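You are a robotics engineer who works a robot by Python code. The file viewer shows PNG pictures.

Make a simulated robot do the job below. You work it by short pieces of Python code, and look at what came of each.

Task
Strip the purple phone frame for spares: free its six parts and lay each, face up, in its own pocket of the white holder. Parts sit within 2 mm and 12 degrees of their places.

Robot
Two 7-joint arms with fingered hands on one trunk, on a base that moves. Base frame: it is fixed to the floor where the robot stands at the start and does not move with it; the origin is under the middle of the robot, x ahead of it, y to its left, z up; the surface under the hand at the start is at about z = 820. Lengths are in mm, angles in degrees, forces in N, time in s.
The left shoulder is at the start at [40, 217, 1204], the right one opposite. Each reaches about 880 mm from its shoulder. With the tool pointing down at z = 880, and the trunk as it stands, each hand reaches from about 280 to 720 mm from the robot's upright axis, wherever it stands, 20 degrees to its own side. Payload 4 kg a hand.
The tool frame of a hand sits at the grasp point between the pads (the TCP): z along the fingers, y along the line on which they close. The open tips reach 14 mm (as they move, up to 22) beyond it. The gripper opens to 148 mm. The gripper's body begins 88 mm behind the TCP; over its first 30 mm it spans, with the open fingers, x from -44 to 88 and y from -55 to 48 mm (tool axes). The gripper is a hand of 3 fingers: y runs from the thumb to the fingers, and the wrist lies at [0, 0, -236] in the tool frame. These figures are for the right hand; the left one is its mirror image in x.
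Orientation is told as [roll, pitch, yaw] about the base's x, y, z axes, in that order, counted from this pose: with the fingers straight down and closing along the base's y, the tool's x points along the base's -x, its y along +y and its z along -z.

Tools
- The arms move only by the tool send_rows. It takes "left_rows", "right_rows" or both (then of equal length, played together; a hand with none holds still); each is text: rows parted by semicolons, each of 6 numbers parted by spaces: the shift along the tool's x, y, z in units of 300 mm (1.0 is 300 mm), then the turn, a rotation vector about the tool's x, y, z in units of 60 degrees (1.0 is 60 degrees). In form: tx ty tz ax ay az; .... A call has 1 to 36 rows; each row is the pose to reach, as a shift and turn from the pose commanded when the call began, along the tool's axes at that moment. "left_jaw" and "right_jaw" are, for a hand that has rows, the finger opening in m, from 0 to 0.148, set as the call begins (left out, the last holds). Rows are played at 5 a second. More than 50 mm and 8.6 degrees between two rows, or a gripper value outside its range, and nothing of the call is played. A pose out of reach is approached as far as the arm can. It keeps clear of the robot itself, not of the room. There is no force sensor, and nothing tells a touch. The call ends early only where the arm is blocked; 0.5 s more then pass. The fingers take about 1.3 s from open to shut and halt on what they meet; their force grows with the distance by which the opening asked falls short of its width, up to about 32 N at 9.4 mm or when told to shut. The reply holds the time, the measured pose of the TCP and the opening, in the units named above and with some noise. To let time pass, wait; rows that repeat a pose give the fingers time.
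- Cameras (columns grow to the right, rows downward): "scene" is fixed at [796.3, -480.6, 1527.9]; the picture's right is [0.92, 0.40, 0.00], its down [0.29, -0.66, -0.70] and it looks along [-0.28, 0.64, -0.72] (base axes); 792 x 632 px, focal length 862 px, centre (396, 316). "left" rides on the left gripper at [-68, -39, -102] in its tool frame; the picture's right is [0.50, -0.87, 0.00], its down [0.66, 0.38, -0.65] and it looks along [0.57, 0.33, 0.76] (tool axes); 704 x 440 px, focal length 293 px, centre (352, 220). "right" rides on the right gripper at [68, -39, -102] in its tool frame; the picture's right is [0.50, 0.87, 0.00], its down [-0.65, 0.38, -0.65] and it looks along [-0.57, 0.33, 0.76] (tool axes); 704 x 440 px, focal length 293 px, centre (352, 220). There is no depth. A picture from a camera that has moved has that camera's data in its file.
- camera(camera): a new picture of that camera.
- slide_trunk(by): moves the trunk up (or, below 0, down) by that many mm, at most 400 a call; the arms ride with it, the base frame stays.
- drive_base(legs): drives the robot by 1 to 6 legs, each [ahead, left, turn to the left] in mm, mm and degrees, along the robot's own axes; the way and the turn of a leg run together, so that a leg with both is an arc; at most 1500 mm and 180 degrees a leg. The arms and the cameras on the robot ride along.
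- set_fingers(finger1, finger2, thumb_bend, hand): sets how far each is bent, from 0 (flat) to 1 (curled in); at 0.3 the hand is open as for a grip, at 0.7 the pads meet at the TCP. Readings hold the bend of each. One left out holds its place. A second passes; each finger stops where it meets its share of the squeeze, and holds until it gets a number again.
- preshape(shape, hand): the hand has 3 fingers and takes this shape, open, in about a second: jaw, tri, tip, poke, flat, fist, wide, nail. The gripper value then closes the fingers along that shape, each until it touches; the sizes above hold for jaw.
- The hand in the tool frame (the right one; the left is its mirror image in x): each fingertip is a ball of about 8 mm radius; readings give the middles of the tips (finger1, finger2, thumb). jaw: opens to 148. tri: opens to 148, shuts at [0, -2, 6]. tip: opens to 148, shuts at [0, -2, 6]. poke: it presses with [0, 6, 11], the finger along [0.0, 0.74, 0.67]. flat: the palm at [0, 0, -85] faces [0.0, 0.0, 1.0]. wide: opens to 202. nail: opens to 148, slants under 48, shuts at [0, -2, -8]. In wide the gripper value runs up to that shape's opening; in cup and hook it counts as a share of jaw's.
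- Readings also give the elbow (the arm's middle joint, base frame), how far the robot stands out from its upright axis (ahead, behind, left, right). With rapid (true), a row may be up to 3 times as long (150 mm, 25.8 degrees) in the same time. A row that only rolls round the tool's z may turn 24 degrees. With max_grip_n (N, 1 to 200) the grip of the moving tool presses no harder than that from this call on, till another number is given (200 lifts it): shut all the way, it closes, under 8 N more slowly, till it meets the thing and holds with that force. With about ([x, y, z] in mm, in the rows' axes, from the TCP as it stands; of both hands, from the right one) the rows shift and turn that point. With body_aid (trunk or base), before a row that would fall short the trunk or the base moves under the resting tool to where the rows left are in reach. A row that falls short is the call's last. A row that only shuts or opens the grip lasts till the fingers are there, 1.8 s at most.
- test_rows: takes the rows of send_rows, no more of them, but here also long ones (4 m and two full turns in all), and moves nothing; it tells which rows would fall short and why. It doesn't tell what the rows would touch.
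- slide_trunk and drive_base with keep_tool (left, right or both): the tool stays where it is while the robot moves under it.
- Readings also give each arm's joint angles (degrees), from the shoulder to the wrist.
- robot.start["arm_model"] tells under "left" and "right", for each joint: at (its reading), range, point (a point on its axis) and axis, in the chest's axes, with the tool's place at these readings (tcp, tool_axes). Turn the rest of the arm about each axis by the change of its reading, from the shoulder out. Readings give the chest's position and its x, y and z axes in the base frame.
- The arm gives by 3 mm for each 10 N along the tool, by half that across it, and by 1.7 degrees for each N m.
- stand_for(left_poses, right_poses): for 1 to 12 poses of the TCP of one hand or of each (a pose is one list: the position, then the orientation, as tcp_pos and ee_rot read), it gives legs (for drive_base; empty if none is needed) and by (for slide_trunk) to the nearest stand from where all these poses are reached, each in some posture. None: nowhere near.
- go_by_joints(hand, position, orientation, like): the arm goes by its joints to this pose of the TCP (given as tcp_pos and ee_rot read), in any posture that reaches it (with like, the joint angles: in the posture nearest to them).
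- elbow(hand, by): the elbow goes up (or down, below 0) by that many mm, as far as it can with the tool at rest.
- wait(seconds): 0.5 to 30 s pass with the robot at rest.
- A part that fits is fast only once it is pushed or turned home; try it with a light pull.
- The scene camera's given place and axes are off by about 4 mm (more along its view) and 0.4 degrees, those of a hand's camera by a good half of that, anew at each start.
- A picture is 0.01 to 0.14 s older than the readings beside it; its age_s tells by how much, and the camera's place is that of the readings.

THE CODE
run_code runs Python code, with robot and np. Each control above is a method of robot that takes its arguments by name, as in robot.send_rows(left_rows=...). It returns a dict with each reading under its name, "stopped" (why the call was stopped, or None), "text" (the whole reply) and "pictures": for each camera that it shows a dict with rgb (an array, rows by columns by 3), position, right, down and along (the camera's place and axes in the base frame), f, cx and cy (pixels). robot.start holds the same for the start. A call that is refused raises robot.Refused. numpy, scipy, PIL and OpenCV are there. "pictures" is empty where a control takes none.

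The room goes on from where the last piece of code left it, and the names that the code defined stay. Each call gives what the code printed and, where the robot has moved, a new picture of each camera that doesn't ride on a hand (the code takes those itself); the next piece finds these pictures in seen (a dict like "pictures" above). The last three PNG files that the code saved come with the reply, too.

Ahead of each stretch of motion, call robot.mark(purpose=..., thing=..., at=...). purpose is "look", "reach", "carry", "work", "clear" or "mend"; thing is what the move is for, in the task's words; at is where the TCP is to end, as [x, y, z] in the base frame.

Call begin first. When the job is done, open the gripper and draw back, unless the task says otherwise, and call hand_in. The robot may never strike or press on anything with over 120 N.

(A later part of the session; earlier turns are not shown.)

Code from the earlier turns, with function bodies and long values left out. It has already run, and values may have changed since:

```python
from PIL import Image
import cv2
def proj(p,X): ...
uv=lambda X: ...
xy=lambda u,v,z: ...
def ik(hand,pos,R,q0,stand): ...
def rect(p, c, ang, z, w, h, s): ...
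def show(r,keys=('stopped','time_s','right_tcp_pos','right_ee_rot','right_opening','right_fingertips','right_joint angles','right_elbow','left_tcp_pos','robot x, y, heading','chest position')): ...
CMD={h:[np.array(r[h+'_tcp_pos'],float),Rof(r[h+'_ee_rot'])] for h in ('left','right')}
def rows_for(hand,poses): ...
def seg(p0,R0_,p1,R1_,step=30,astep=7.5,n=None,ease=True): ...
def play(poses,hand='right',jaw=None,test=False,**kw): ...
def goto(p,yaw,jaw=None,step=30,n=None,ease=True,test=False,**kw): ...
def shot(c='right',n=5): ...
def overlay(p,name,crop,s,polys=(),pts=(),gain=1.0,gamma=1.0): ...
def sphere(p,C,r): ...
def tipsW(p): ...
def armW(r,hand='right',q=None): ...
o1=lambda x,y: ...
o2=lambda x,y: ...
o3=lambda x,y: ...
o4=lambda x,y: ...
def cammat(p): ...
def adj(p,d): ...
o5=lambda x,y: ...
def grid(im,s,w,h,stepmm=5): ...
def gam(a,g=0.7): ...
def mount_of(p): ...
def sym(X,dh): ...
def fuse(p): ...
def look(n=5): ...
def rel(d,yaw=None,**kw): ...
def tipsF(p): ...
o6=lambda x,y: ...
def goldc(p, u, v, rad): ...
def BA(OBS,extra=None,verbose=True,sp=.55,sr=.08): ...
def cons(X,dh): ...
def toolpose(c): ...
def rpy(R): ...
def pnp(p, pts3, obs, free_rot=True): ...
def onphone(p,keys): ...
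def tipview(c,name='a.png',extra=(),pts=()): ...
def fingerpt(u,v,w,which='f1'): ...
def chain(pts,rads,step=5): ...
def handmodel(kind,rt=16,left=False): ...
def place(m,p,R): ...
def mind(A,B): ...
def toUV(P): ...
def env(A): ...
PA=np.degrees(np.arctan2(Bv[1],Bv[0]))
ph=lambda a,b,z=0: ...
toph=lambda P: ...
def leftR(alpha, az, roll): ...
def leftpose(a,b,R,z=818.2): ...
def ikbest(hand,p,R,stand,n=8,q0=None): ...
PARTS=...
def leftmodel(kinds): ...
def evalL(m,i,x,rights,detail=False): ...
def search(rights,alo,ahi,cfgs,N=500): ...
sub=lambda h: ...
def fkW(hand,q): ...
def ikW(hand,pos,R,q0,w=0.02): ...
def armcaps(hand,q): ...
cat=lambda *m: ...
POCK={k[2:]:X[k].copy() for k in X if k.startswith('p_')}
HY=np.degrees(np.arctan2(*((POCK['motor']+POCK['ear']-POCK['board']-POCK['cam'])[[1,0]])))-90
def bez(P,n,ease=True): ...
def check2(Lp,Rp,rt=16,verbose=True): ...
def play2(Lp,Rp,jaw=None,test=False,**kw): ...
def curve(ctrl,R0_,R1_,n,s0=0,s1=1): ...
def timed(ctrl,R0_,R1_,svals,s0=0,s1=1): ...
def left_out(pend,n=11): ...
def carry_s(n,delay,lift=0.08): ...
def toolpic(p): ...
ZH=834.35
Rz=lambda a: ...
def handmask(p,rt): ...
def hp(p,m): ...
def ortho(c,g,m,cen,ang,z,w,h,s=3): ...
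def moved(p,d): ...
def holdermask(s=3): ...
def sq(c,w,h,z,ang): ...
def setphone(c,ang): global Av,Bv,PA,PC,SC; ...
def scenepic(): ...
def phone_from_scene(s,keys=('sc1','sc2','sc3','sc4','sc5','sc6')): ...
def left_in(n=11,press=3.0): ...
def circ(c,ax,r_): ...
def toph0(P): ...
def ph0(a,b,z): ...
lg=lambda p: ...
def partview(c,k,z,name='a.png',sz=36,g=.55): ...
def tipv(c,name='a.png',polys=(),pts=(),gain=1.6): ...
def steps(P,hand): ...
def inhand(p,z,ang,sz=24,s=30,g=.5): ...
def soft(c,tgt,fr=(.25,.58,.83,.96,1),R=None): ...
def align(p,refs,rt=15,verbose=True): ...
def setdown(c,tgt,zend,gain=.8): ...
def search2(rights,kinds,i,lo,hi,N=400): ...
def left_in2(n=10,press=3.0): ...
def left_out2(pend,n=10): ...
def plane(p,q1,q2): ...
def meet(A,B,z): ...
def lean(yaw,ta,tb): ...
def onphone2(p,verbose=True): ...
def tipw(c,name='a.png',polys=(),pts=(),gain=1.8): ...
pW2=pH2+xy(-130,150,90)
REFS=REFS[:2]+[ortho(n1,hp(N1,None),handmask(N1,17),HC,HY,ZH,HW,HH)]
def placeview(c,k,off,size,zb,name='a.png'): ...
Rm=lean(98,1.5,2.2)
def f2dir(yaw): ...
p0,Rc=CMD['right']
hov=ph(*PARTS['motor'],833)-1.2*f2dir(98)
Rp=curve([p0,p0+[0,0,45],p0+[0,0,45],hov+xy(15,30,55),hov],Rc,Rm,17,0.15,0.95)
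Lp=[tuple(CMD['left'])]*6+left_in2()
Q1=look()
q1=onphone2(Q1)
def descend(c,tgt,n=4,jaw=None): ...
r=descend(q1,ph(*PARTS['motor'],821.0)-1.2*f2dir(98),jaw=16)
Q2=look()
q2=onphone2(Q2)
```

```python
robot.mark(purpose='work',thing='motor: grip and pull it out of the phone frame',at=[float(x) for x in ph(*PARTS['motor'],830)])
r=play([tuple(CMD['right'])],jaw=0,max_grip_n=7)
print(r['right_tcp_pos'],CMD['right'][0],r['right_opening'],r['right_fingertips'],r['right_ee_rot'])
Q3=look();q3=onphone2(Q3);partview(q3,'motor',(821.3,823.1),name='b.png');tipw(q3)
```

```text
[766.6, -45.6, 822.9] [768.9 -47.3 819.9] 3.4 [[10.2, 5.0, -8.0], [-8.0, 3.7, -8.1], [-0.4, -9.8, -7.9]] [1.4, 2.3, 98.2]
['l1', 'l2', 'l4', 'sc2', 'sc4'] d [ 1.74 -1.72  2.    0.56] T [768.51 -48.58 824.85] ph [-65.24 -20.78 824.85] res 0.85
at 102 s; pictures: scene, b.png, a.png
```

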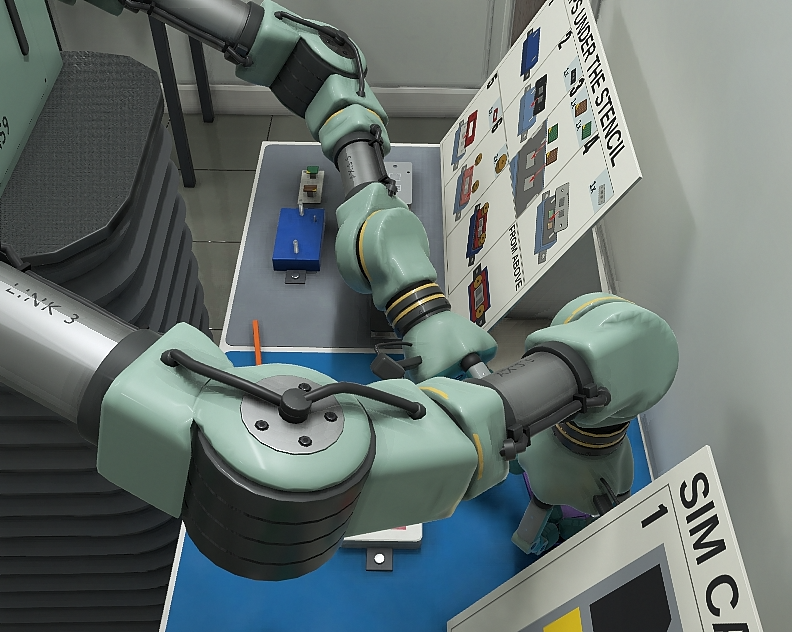

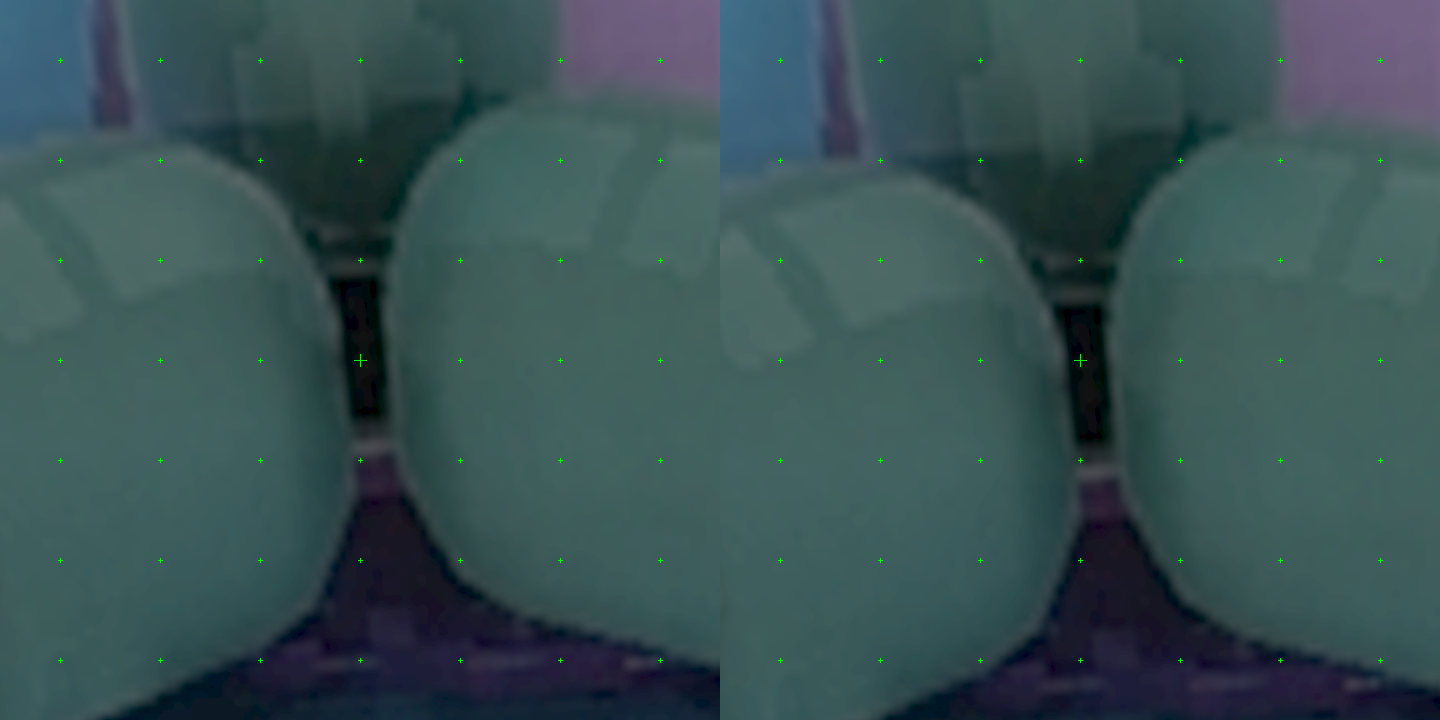

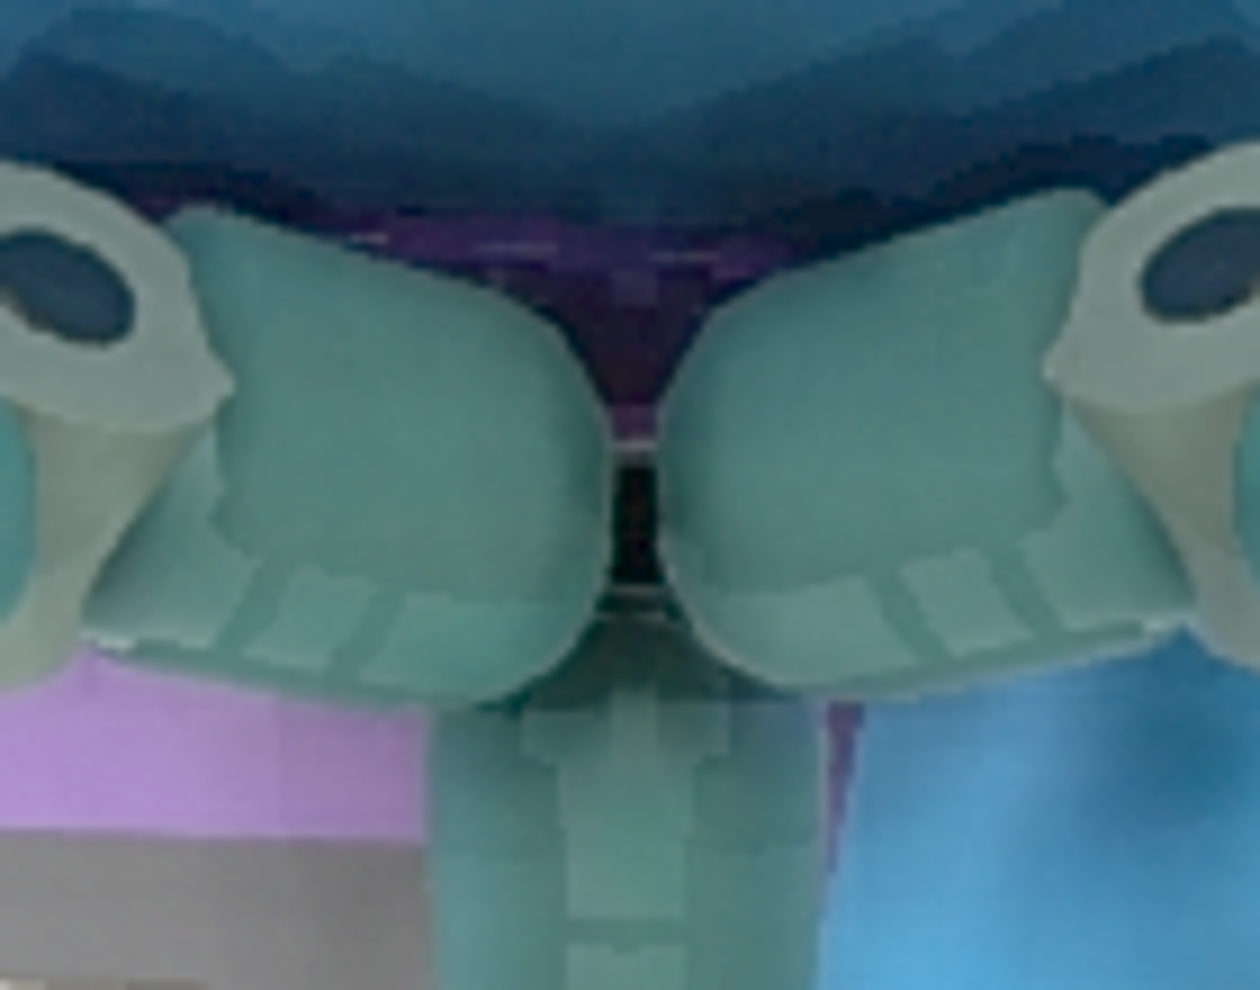

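```python
def crop(c): return cv2.resize(gam(c['rgb'][165:245,312:392],.5),None,fx=5,fy=5,interpolation=cv2.INTER_CUBIC)
names=['e2','e3','e4','j1','j2','j3','j4','k1','m2','m3','q2','q3']
ims=[crop(globals()[n_]) for n_ in names]
for im_,n_ in zip(ims,names): cv2.putText(im_,n_,(5,25),0,.8,(255,255,0),2)
Image.fromarray(np.vstack([np.hstack(ims[i:i+4]) for i in (0,4,8)])).save('a.png')
for n_ in names: print(n_,toph(globals()[n_]['T']).round(1))
print(q3.keys())
# where the motor's top sits, relative to the tool
for c_n,cc in (('q2',q2),('q3',q3)): print(c_n,cc['T'],cc['position'])
```

```text
e2 [ 56.5   0.9 823. ]
e3 [ 56.    2.  822.9]
e4 [ 55.    1.1 832. ]
j1 [ 55.1  21.7 837. ]
j2 [ 53.9  20.8 823.5]
j3 [ 52.8  21.6 823.7]
j4 [ 53.3  19.9 832.8]
k1 [   8.9 -155.5  856.8]
m2 [-62.2  -0.6 823.8]
m3 [-63.1  -0.7 824.1]
q2 [-62.7 -20.8 820.9]
q3 [-65.2 -20.8 824.9]
dict_keys(['position', 'right', 'down', 'along', 'f', 'cx', 'cy', 'age_s', 'rgb', 'tcp', 'rot', 'tips', 'open', 'T', 'R'])
q2 [767.1 -46.5 820.9] [ 818.  -104.   924.7]
q3 [768.5 -48.6 824.9] [ 820.  -105.5  928.7]
at 102 s; pictures: a.png
```

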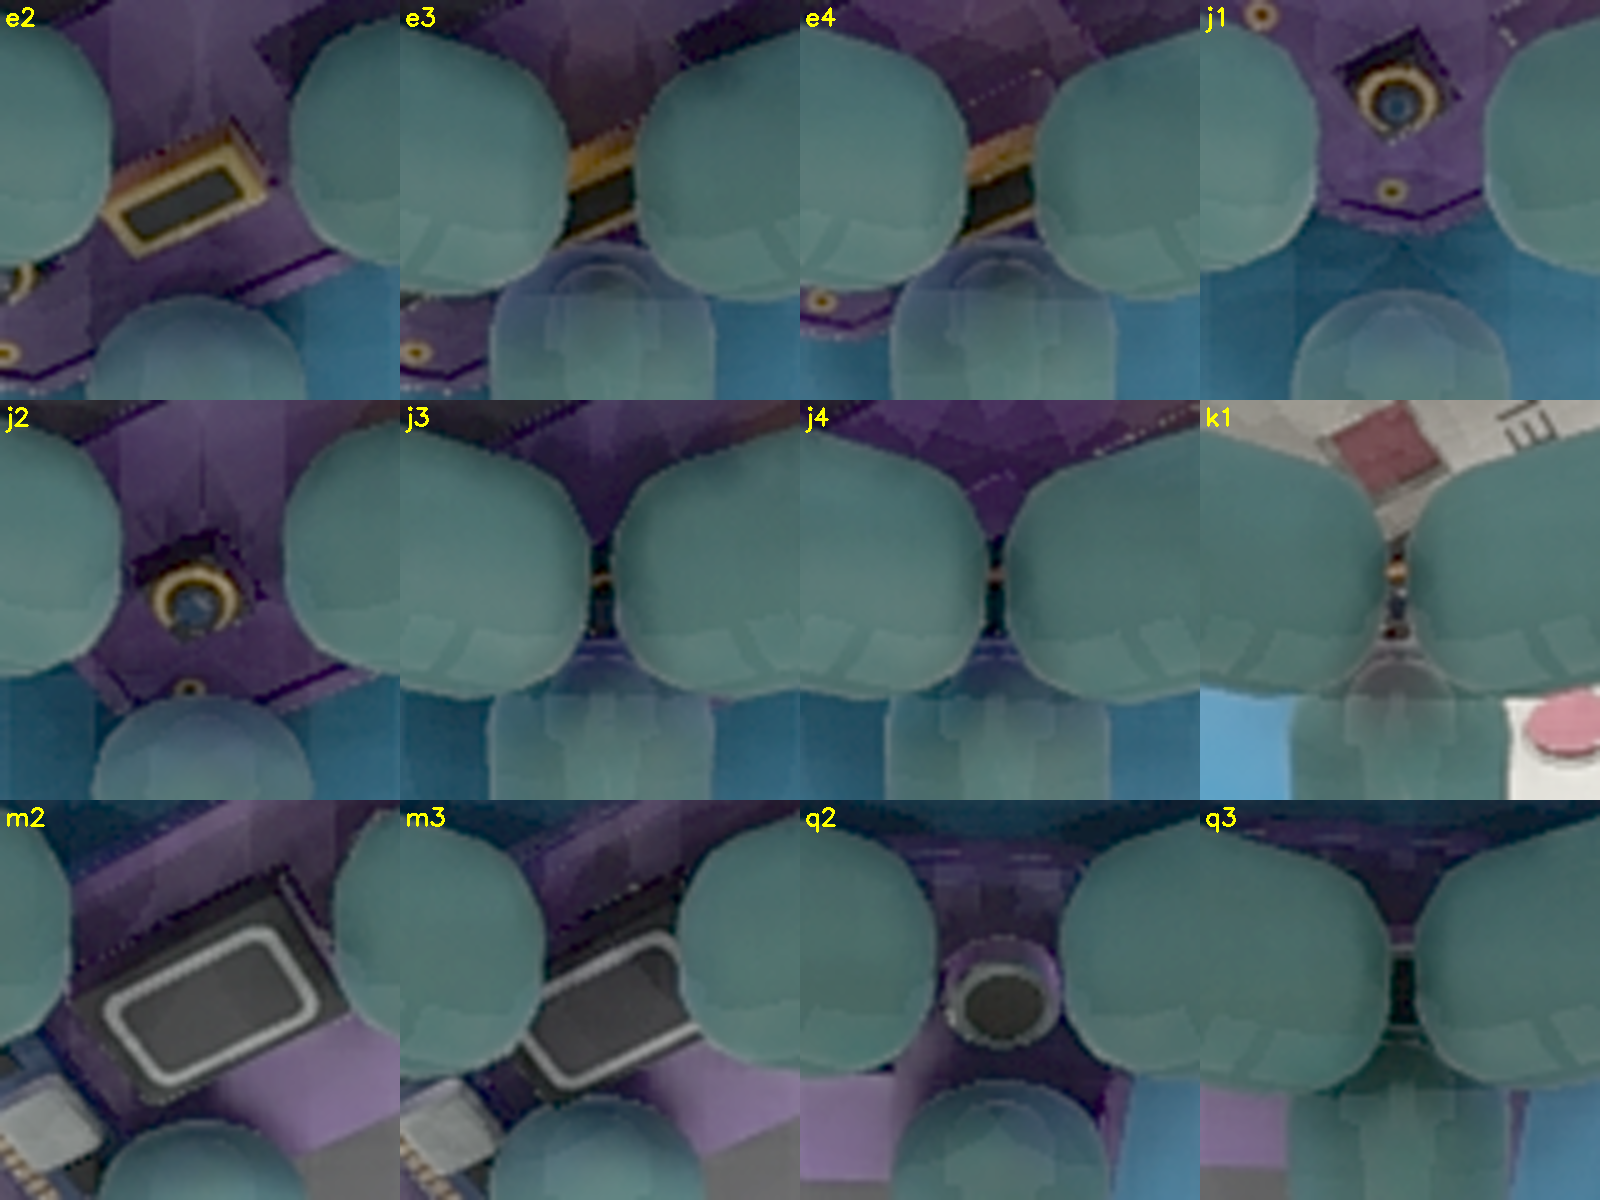

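```python
for n_ in ['e2','e3','e4','j2','j3','j4','k1','m2','m3','m4','q2','q3']:
    cc=globals()[n_];t_=np.array(cc['tips']);print(n_,np.round(cc['open'],1),t_.round(1).tolist(),np.hypot(t_[:,0],t_[:,1]).round(1),np.round(cc['tcp'],1),toph(cc['T']).round(1))
```

```text
e2 19.5 [[15.3, 9.1, -7.7], [-14.9, 7.8, -9.2], [0.6, -18.0, -8.4]] [17.8 16.8 18. ] [720.6  65.5 822.8] [ 56.5   0.9 823. ]
e3 9.3 [[11.7, 7.0, -9.3], [-9.1, 6.0, -8.8], [0.1, -12.0, -9.0]] [13.6 10.9 12. ] [722.3  66.1 822.9] [ 56.    2.  822.9]
e4 8.3 [[9.7, 7.1, -8.6], [-9.5, 6.9, -7.5], [0.9, -11.9, -8.2]] [12.  11.7 11.9] [721.8  63.5 832.5] [ 55.    1.1 832. ]
j2 19.3 [[15.8, 8.6, -8.0], [-15.2, 8.7, -8.8], [-0.1, -17.3, -8.6]] [18.  17.5 17.3] [737.8  75.4 823.6] [ 53.9  20.8 823.5]
j3 4.3 [[8.5, 4.5, -7.7], [-9.4, 4.5, -8.3], [0.3, -10.8, -7.3]] [ 9.6 10.4 10.8] [738.4  74.  822.8] [ 52.8  21.6 823.7]
j4 4.2 [[8.7, 5.3, -8.6], [-9.4, 4.5, -8.3], [-0.3, -10.3, -8.5]] [10.2 10.4 10.3] [738.9  73.1 831.6] [ 53.3  19.9 832.8]
k1 4.3 [[8.4, 5.2, -7.8], [-9.4, 5.5, -8.6], [-0.3, -10.3, -8.5]] [ 9.9 10.9 10.3] [615.1 -59.  857.6] [   8.9 -155.5  856.8]
m2 27.7 [[19.0, 10.9, -8.1], [-17.9, 11.5, -7.7], [0.0, -21.5, -8.1]] [21.9 21.3 21.5] [783.9 -34.8 823.9] [-62.2  -0.6 823.8]
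m3 15.8 [[14.4, 8.9, -8.0], [-16.3, 8.6, -7.9], [-0.3, -15.1, -8.1]] [16.9 18.4 15.1] [784.3 -35.8 824.5] [-63.1  -0.7 824.1]
m4 16.1 [[13.9, 7.8, -7.7], [-16.1, 7.9, -7.9], [-0.3, -15.1, -8.1]] [15.9 17.9 15.1] [784.8 -34.8 833.1] [-64.6  -0.1 833.5]
q2 16.2 [[13.4, 7.0, -9.1], [-14.0, 7.4, -9.6], [-0.5, -14.5, -8.5]] [15.1 15.8 14.5] [766.8 -46.3 822.4] [-62.7 -20.8 820.9]
q3 3.4 [[10.2, 5.0, -8.0], [-8.0, 3.7, -8.1], [-0.4, -9.8, -7.9]] [11.4  8.8  9.8] [766.6 -45.6 822.9] [-65.2 -20.8 824.9]
at 102 s; pictures: none, as the robot has not moved
```

```python
r=rel([0,0,11.5],n=5)
print(r['right_tcp_pos'],CMD['right'][0],r['right_opening'],r['right_fingertips'],r['right_ee_rot'],r['left_tcp_pos'])
Q4=look();q4=onphone2(Q4);tipw(q4)
Image.fromarray(cv2.resize(gam(q4['rgb'],.6),None,fx=2,fy=2,interpolation=cv2.INTER_CUBIC)).save('b.png')
```

```text
[767.8, -46.8, 832.9] [768.9 -47.3 831.4] 3.4 [[9.7, 5.9, -7.7], [-9.5, 4.2, -8.1], [0.3, -8.8, -7.5]] [1.4, 2.3, 98.2] [706.8, -28.6, 871.7]
['l1', 'l2', 'l4', 'sc4'] d [ 1.89 -0.39  0.01  0.57] T [769.22 -46.78 832.73] ph [-64.11 -19.2  832.73] res 1.11
at 104 s; pictures: scene, a.png, b.png
```

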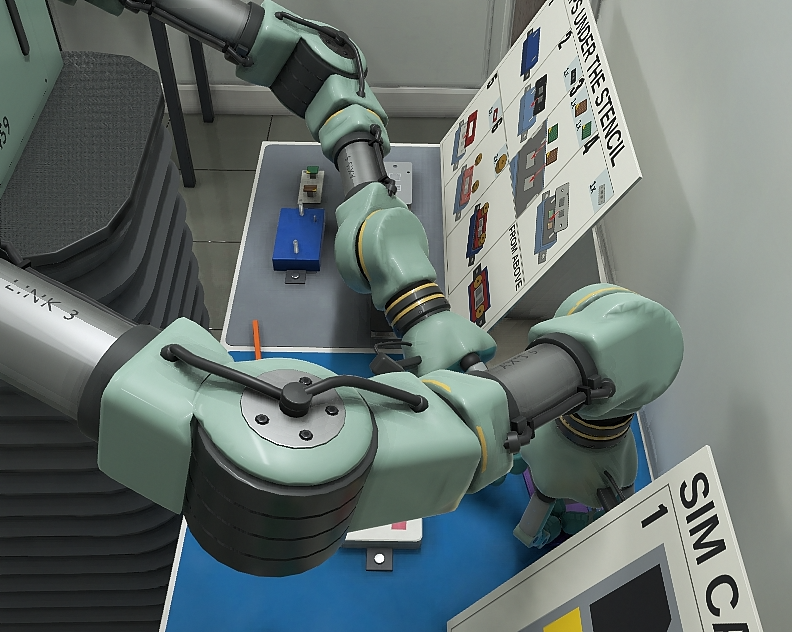

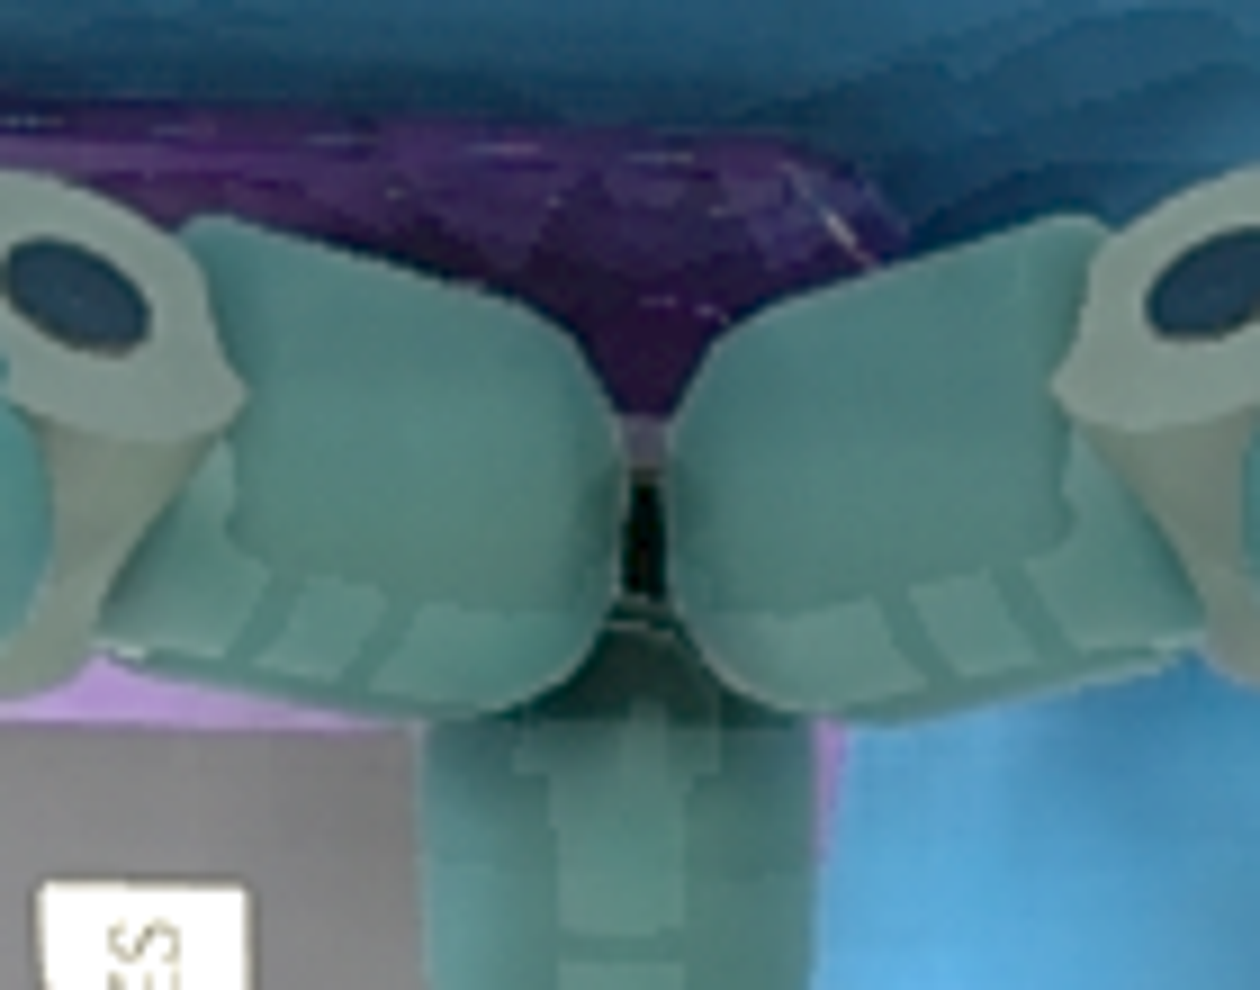

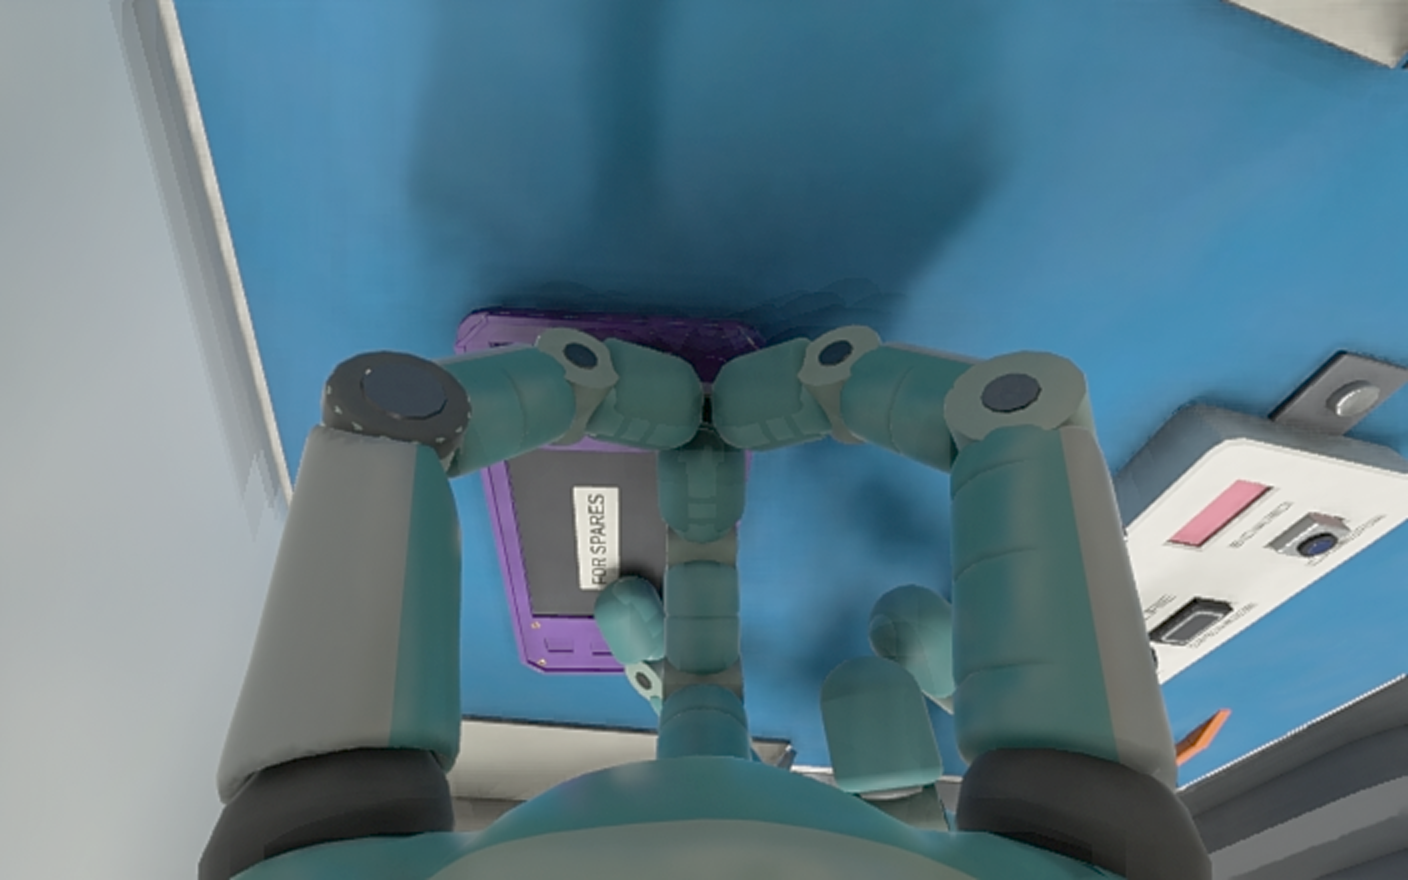

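```python
L8=fuse(shot('left',5))
u_,v_=proj(L8,q4['T']);print(u_,v_)
x0,y0=int(u_)-50,int(v_)-40
a1=cv2.resize(gam(L8['rgb'][max(0,y0):y0+80,max(0,x0):x0+100],.5),None,fx=10,fy=10,interpolation=cv2.INTER_CUBIC)
Image.fromarray(a1).save('a.png')
ims=[grid(gam(rect(q4,q4['T'],98+30,q4['T'][2]+zz,24,24,30),.4),30,24,24) for zz in (0.5,-3.3)]
Image.fromarray(np.hstack(ims)).save('b.png')
```

```text
322.3838452756228 150.40956446766904
at 104 s; pictures: a.png, b.png
```

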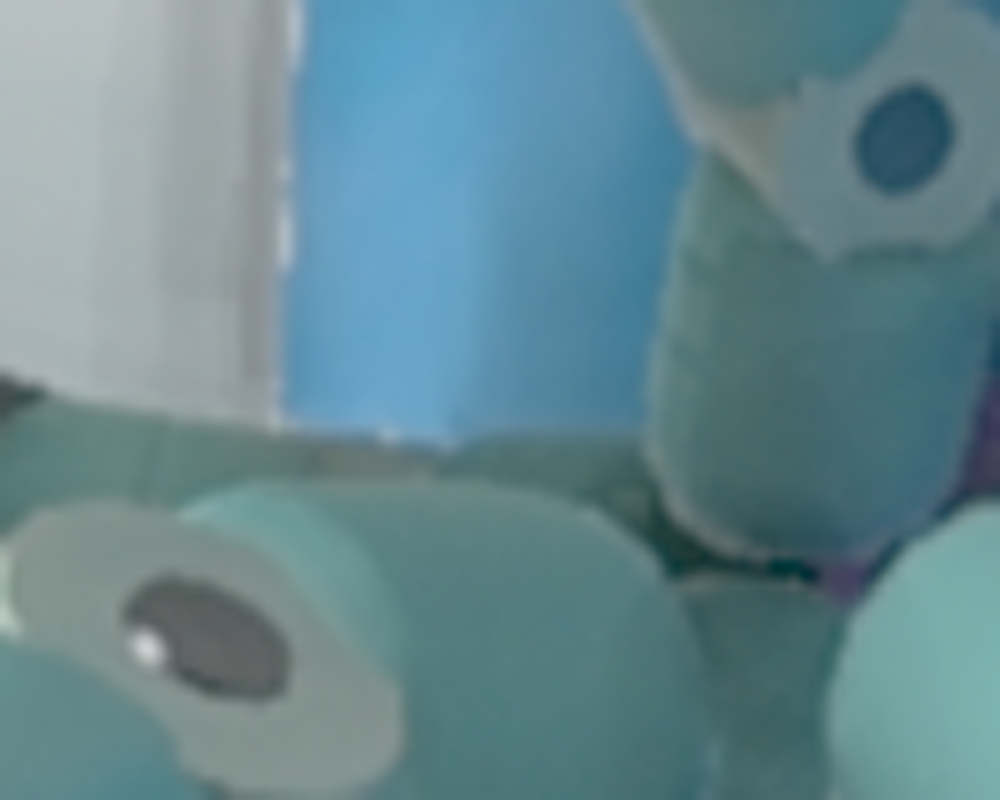

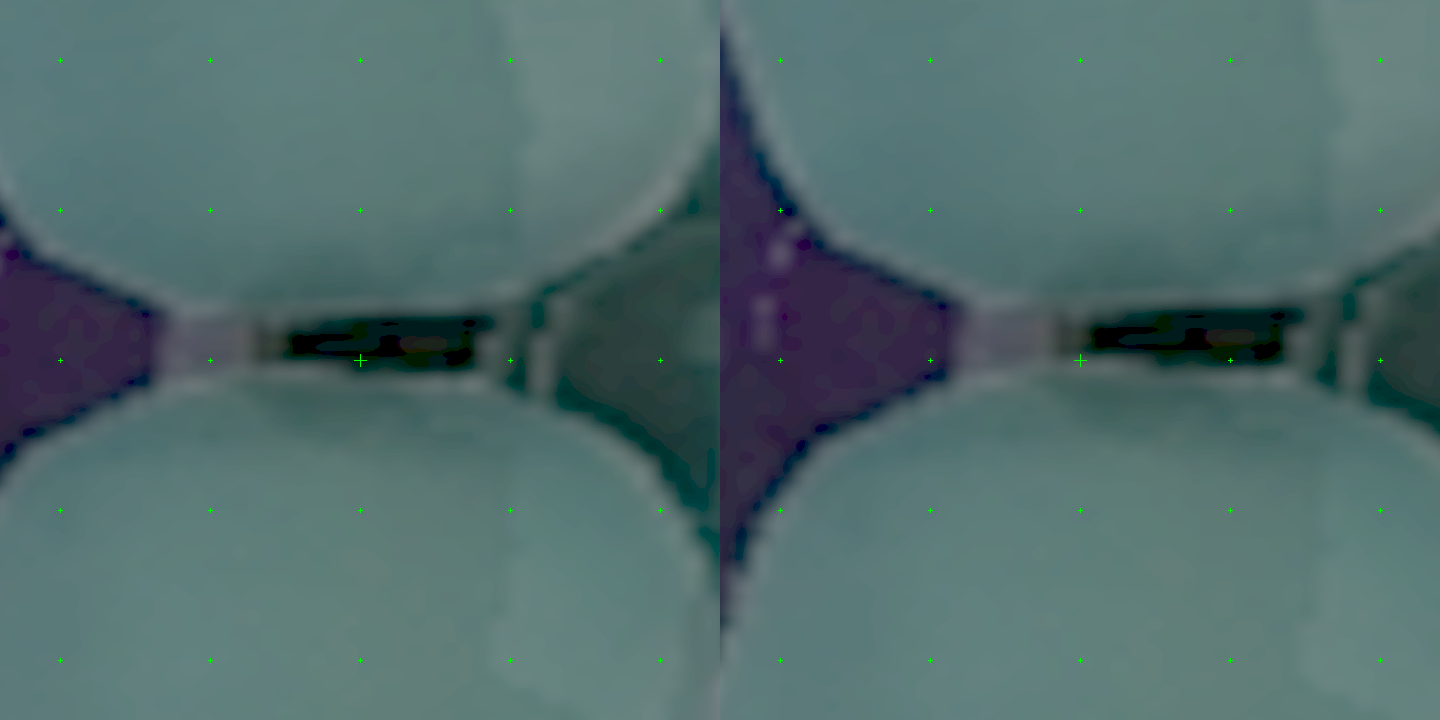

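```python
dyaw=HY-PA
p0,Rc=CMD['right']
off=Rz(98+30+dyaw)@np.array([0.9,0.5,0])
hov=POCK['motor']-off;hov[2]=ZH+20
Lp=left_out2(pW2)
Rp=timed([p0,p0+xy(-3,10,45),hov+xy(70,-10,35),hov],Rc,Rz(dyaw)@Rc,carry_s(22,0.2,0.05),0.08,1)
print(steps(Rp,'right'),steps(Lp,'left'));o=check2(Lp,Rp,11)
print(play2(Lp,Rp,test=True))
print([uv(p).round() for p,_ in Rp])
```

```text
(np.float64(15.7), np.float64(0.9)) (np.float64(32.4), np.float64(0.0))
[(17, 30, 32, 0), (27, 36, 32, 0), (25, 43, 32, 0), (36, 53, 33, 0), (60, 49, 33, 0), (87, 48, 31, 0), (111, 46, 27, 0), (132, 36, 24, 0), (145, 37, 24, 0), (152, 41, 27, 0), (150, 43, 35, 0), (135, 43, 45, 0), (120, 43, 57, 0), (105, 43, 65, 0), (91, 43, 63, 0), (79, 43, 63, 0), (67, 43, 66, 0), (57, 43, 65, 0), (50, 43, 61, 0), (45, 43, 58, 0), (43, 43, 56, 0), (42, 43, 56, 0)] q [ 55.  38. -85. 136.  25. -53. 131.] [  78.   36.  -95.  109. -133.  101.   71.]
every row is in reach
left fingertips at the last pose, as now bent (base frame): [[537.0, 52.0, 971.0], [558.0, 115.0, 918.0], [525.0, 47.0, 955.0]]
right fingertips at the last pose, as now bent (base frame): [[593.0, -28.0, 864.0], [596.0, -10.0, 864.0], [608.0, -20.0, 864.0]]
[array([ 690., -342.,  833.]), array([ 690., -342.,  834.]), array([ 689., -342.,  836.]), array([ 689., -341.,  837.]), array([ 689., -340.,  839.]), array([ 687., -338.,  843.]), array([ 684., -335.,  849.]), array([ 680., -330.,  855.]), array([ 673., -323.,  861.]), array([ 664., -315.,  866.]), array([ 654., -306.,  870.]), array([ 642., -297.,  873.]), array([ 630., -288.,  874.]), array([ 616., -280.,  874.]), array([ 603., -272.,  873.]), array([ 590., -266.,  870.]), array([ 578., -261.,  867.]), array([ 567., -257.,  864.]), array([ 558., -255.,  860.]), array([ 551., -253.,  857.]), array([ 547.,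 -252.,  855.]), array([ 546., -252.,  854.])]
at 104 s; pictures: scene
```

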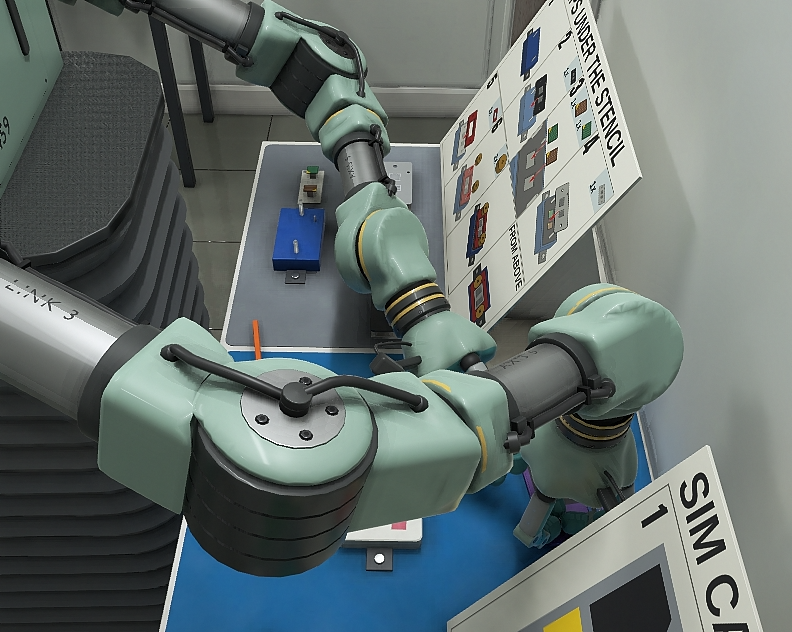

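```python
robot.mark(purpose='carry',thing='motor',at=[float(hov[0]),float(hov[1]),835.6])
r=play2(Lp,Rp)
print(r['right_tcp_pos'],CMD['right'][0],r['right_opening'])
t1=align(look(),REFS,11)
def circ3(c,r_,z): return [np.array([c[0]+r_*np.cos(a),c[1]+r_*np.sin(a),z]) for a in np.linspace(0,2*np.pi,33)[:-1]]
def mview(c): tipw(c,'a.png',[(np.array(circ3(POCK['motor'],6.15,ZH)),'lime'),(np.array(circ3(c['T']+off,5,c['T'][2]-3.6)),'red')],gain=1.5)
mview(t1)
Image.fromarray(cv2.resize(gam(t1['rgb'],.7),None,fx=2,fy=2,interpolation=cv2.INTER_CUBIC)).save('b.png')
print(uv(t1['T']+off)-uv(POCK['motor']))
```

```text
[599.8, -19.1, 856.4] [600.6 -19.9 854.4] 4.4
coarse [ 0.7 -0.   0.   0. ]
align [ 0.15  0.    0.36 -0.02] T [600.85 -19.02 856.33] corr [0.96, 0.96, 0.95] [2630, 1191, 1525]
[ 0.6  0.7 22. ]
at 109 s; pictures: scene, a.png, b.png
```

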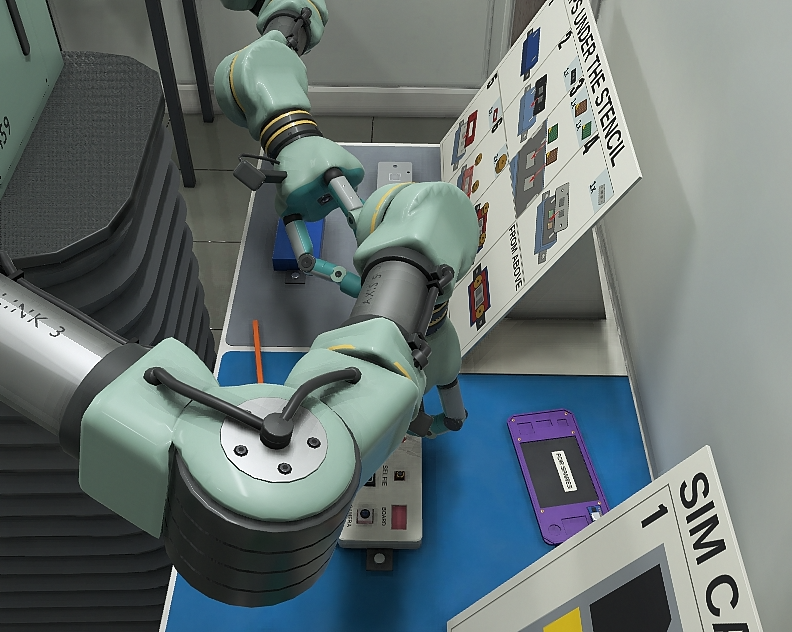

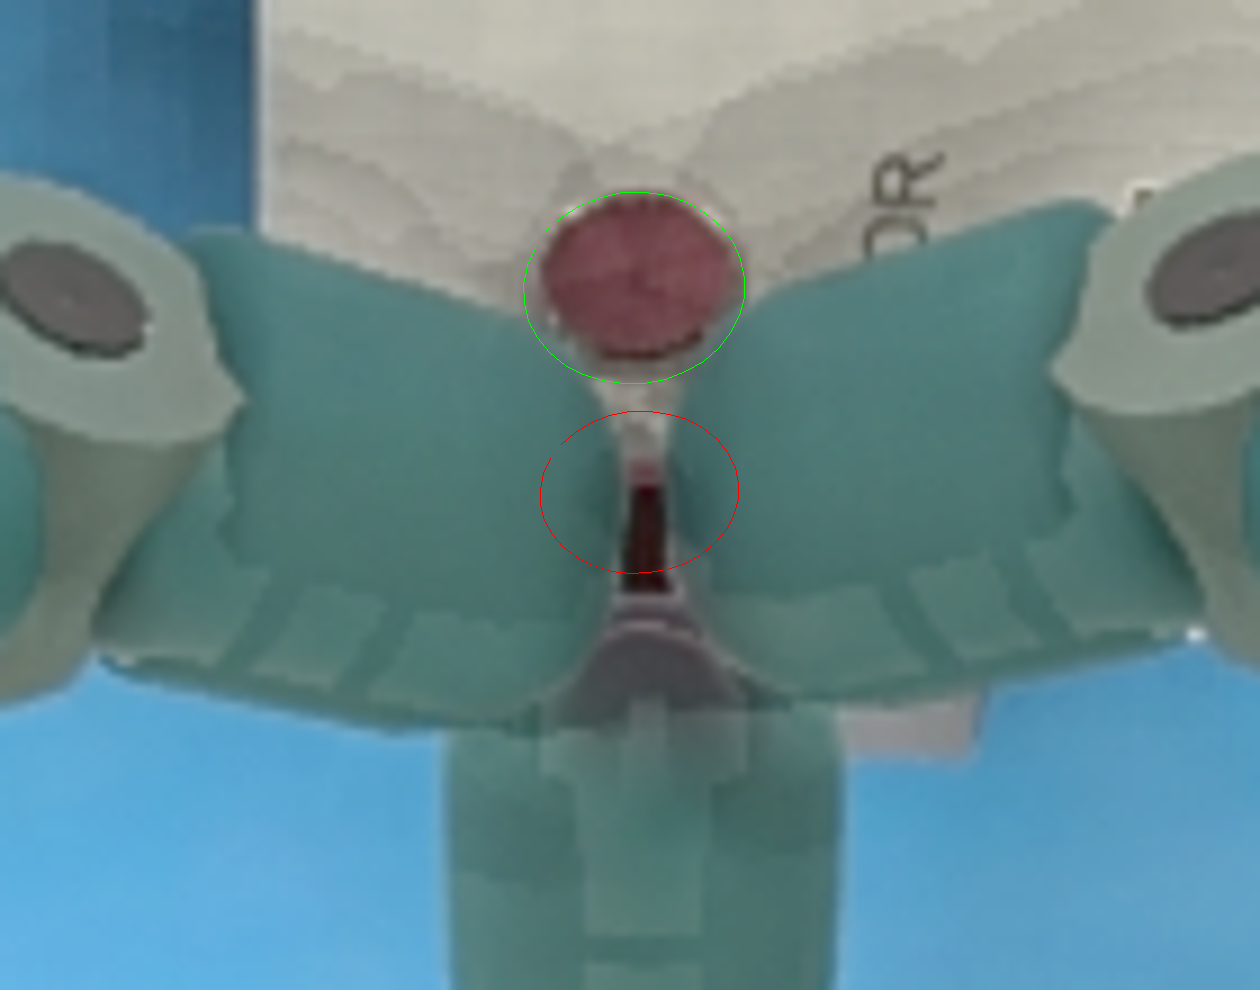

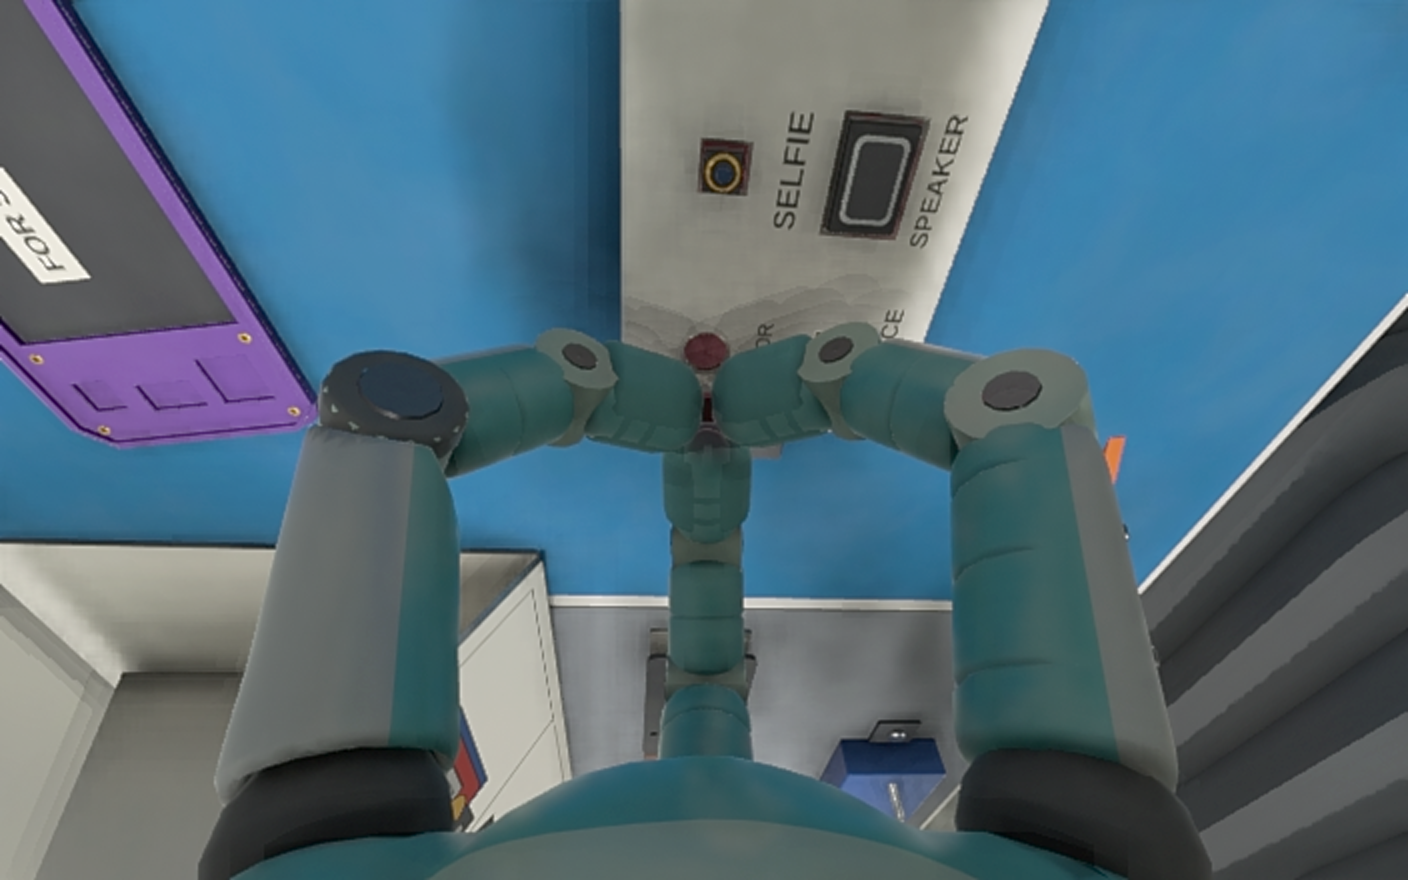

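```python
off=Rz(98+30+dyaw)@np.array([1.1,0.7,0])
tgt=POCK['motor']-off;tgt[2]=839.4
r=soft(t1,tgt,(.3,.68,.92,1))
t2=align(look(),REFS,11);mview(t2)
print(uv(t2['T']+off)-uv(POCK['motor']),CMD['right'][0],r['right_tcp_pos'])
```

```text
coarse [ 1.3 -0.5 -0.8  0. ]
align [ 0.35 -0.08  0.67 -0.03] T [599.54 -21.19 837.61] corr [0.95, 0.96, 0.94] [2181, 1340, 1556]
[-1.7 -0.6  3.3] [600.6 -20.9 837.4] [596.5, -20.5, 837.3]
at 110 s; pictures: scene, a.png
```

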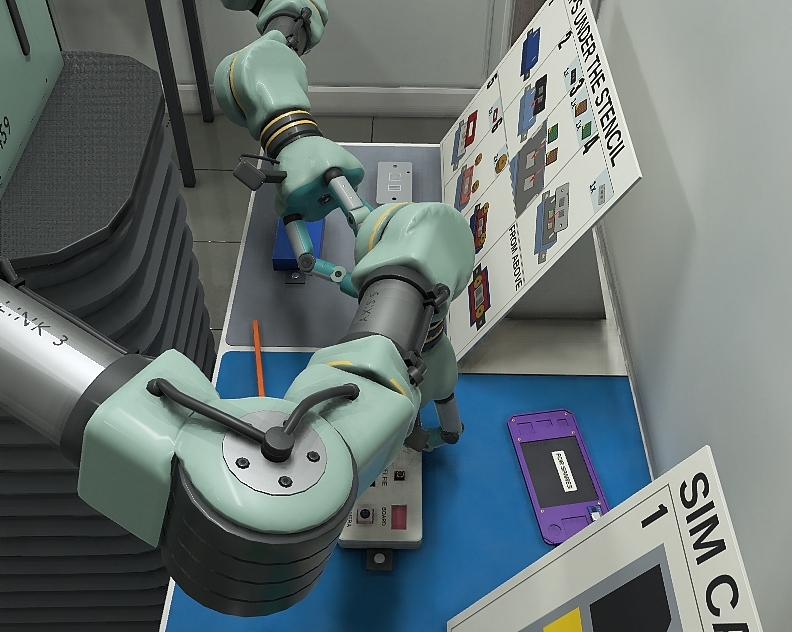

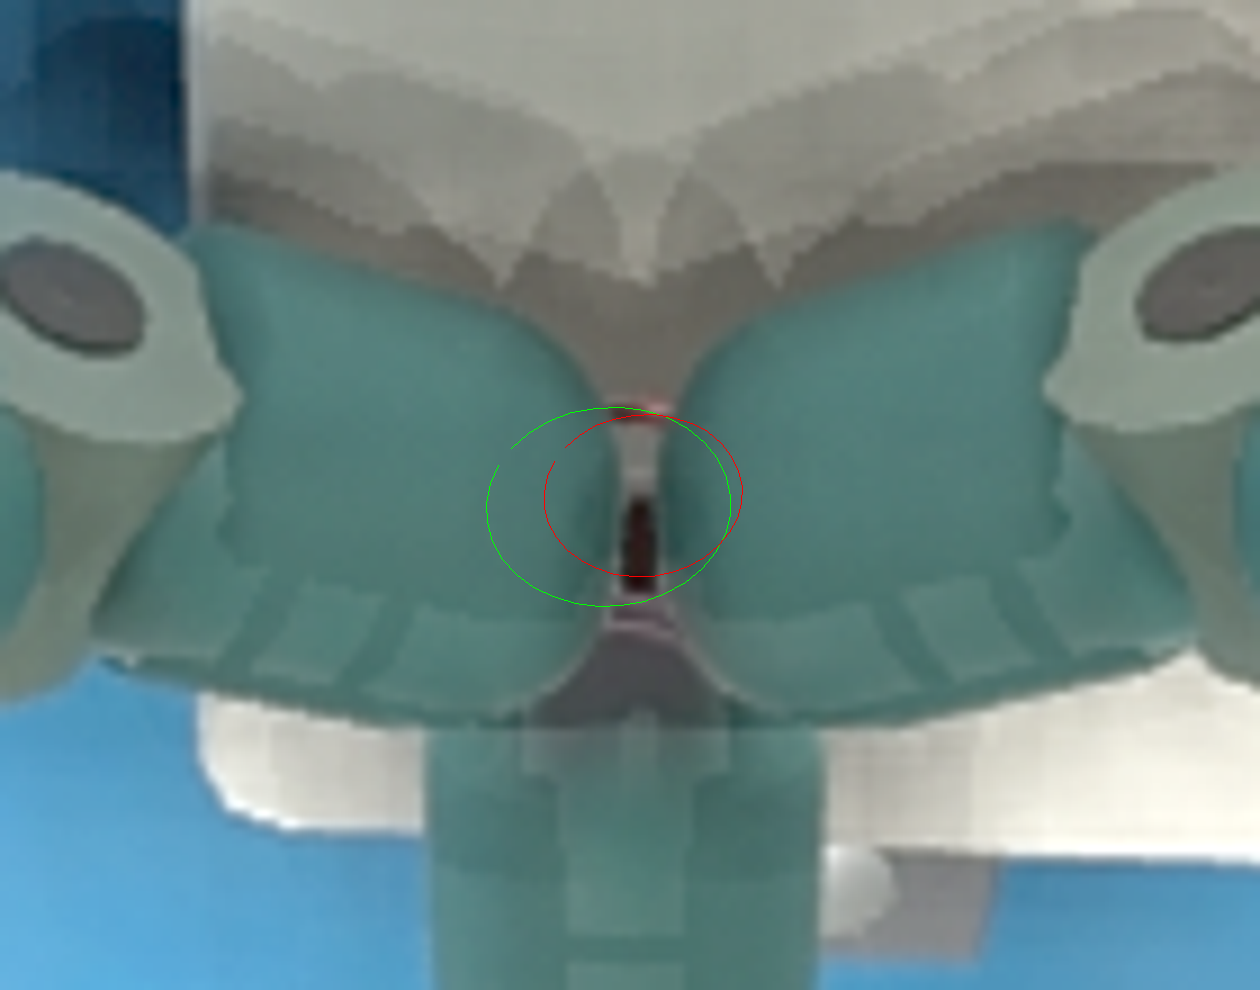

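```python
p0,Rc=CMD['right'];d=tgt-t2['T'];d[2]=0.3;d[:2]*=.9
r=play([(p0+d*s,Rc) for s in (.6,1)])
t3=align(look(),REFS,11);mview(t3)
print(uv(t3['T']+off)-uv(POCK['motor']),CMD['right'][0],r['right_tcp_pos'])
```

```text
coarse [ 0.3 -0.6 -1.6  0. ]
align [ 0.37 -0.07  0.69 -0.02] T [600.69 -20.67 838.93] corr [0.95, 0.96, 0.94] [2218, 1341, 1568]
[-0.4 -0.6  4.6] [601.8 -19.8 837.7] [600.0, -20.1, 840.2]
at 111 s; pictures: scene, a.png
```

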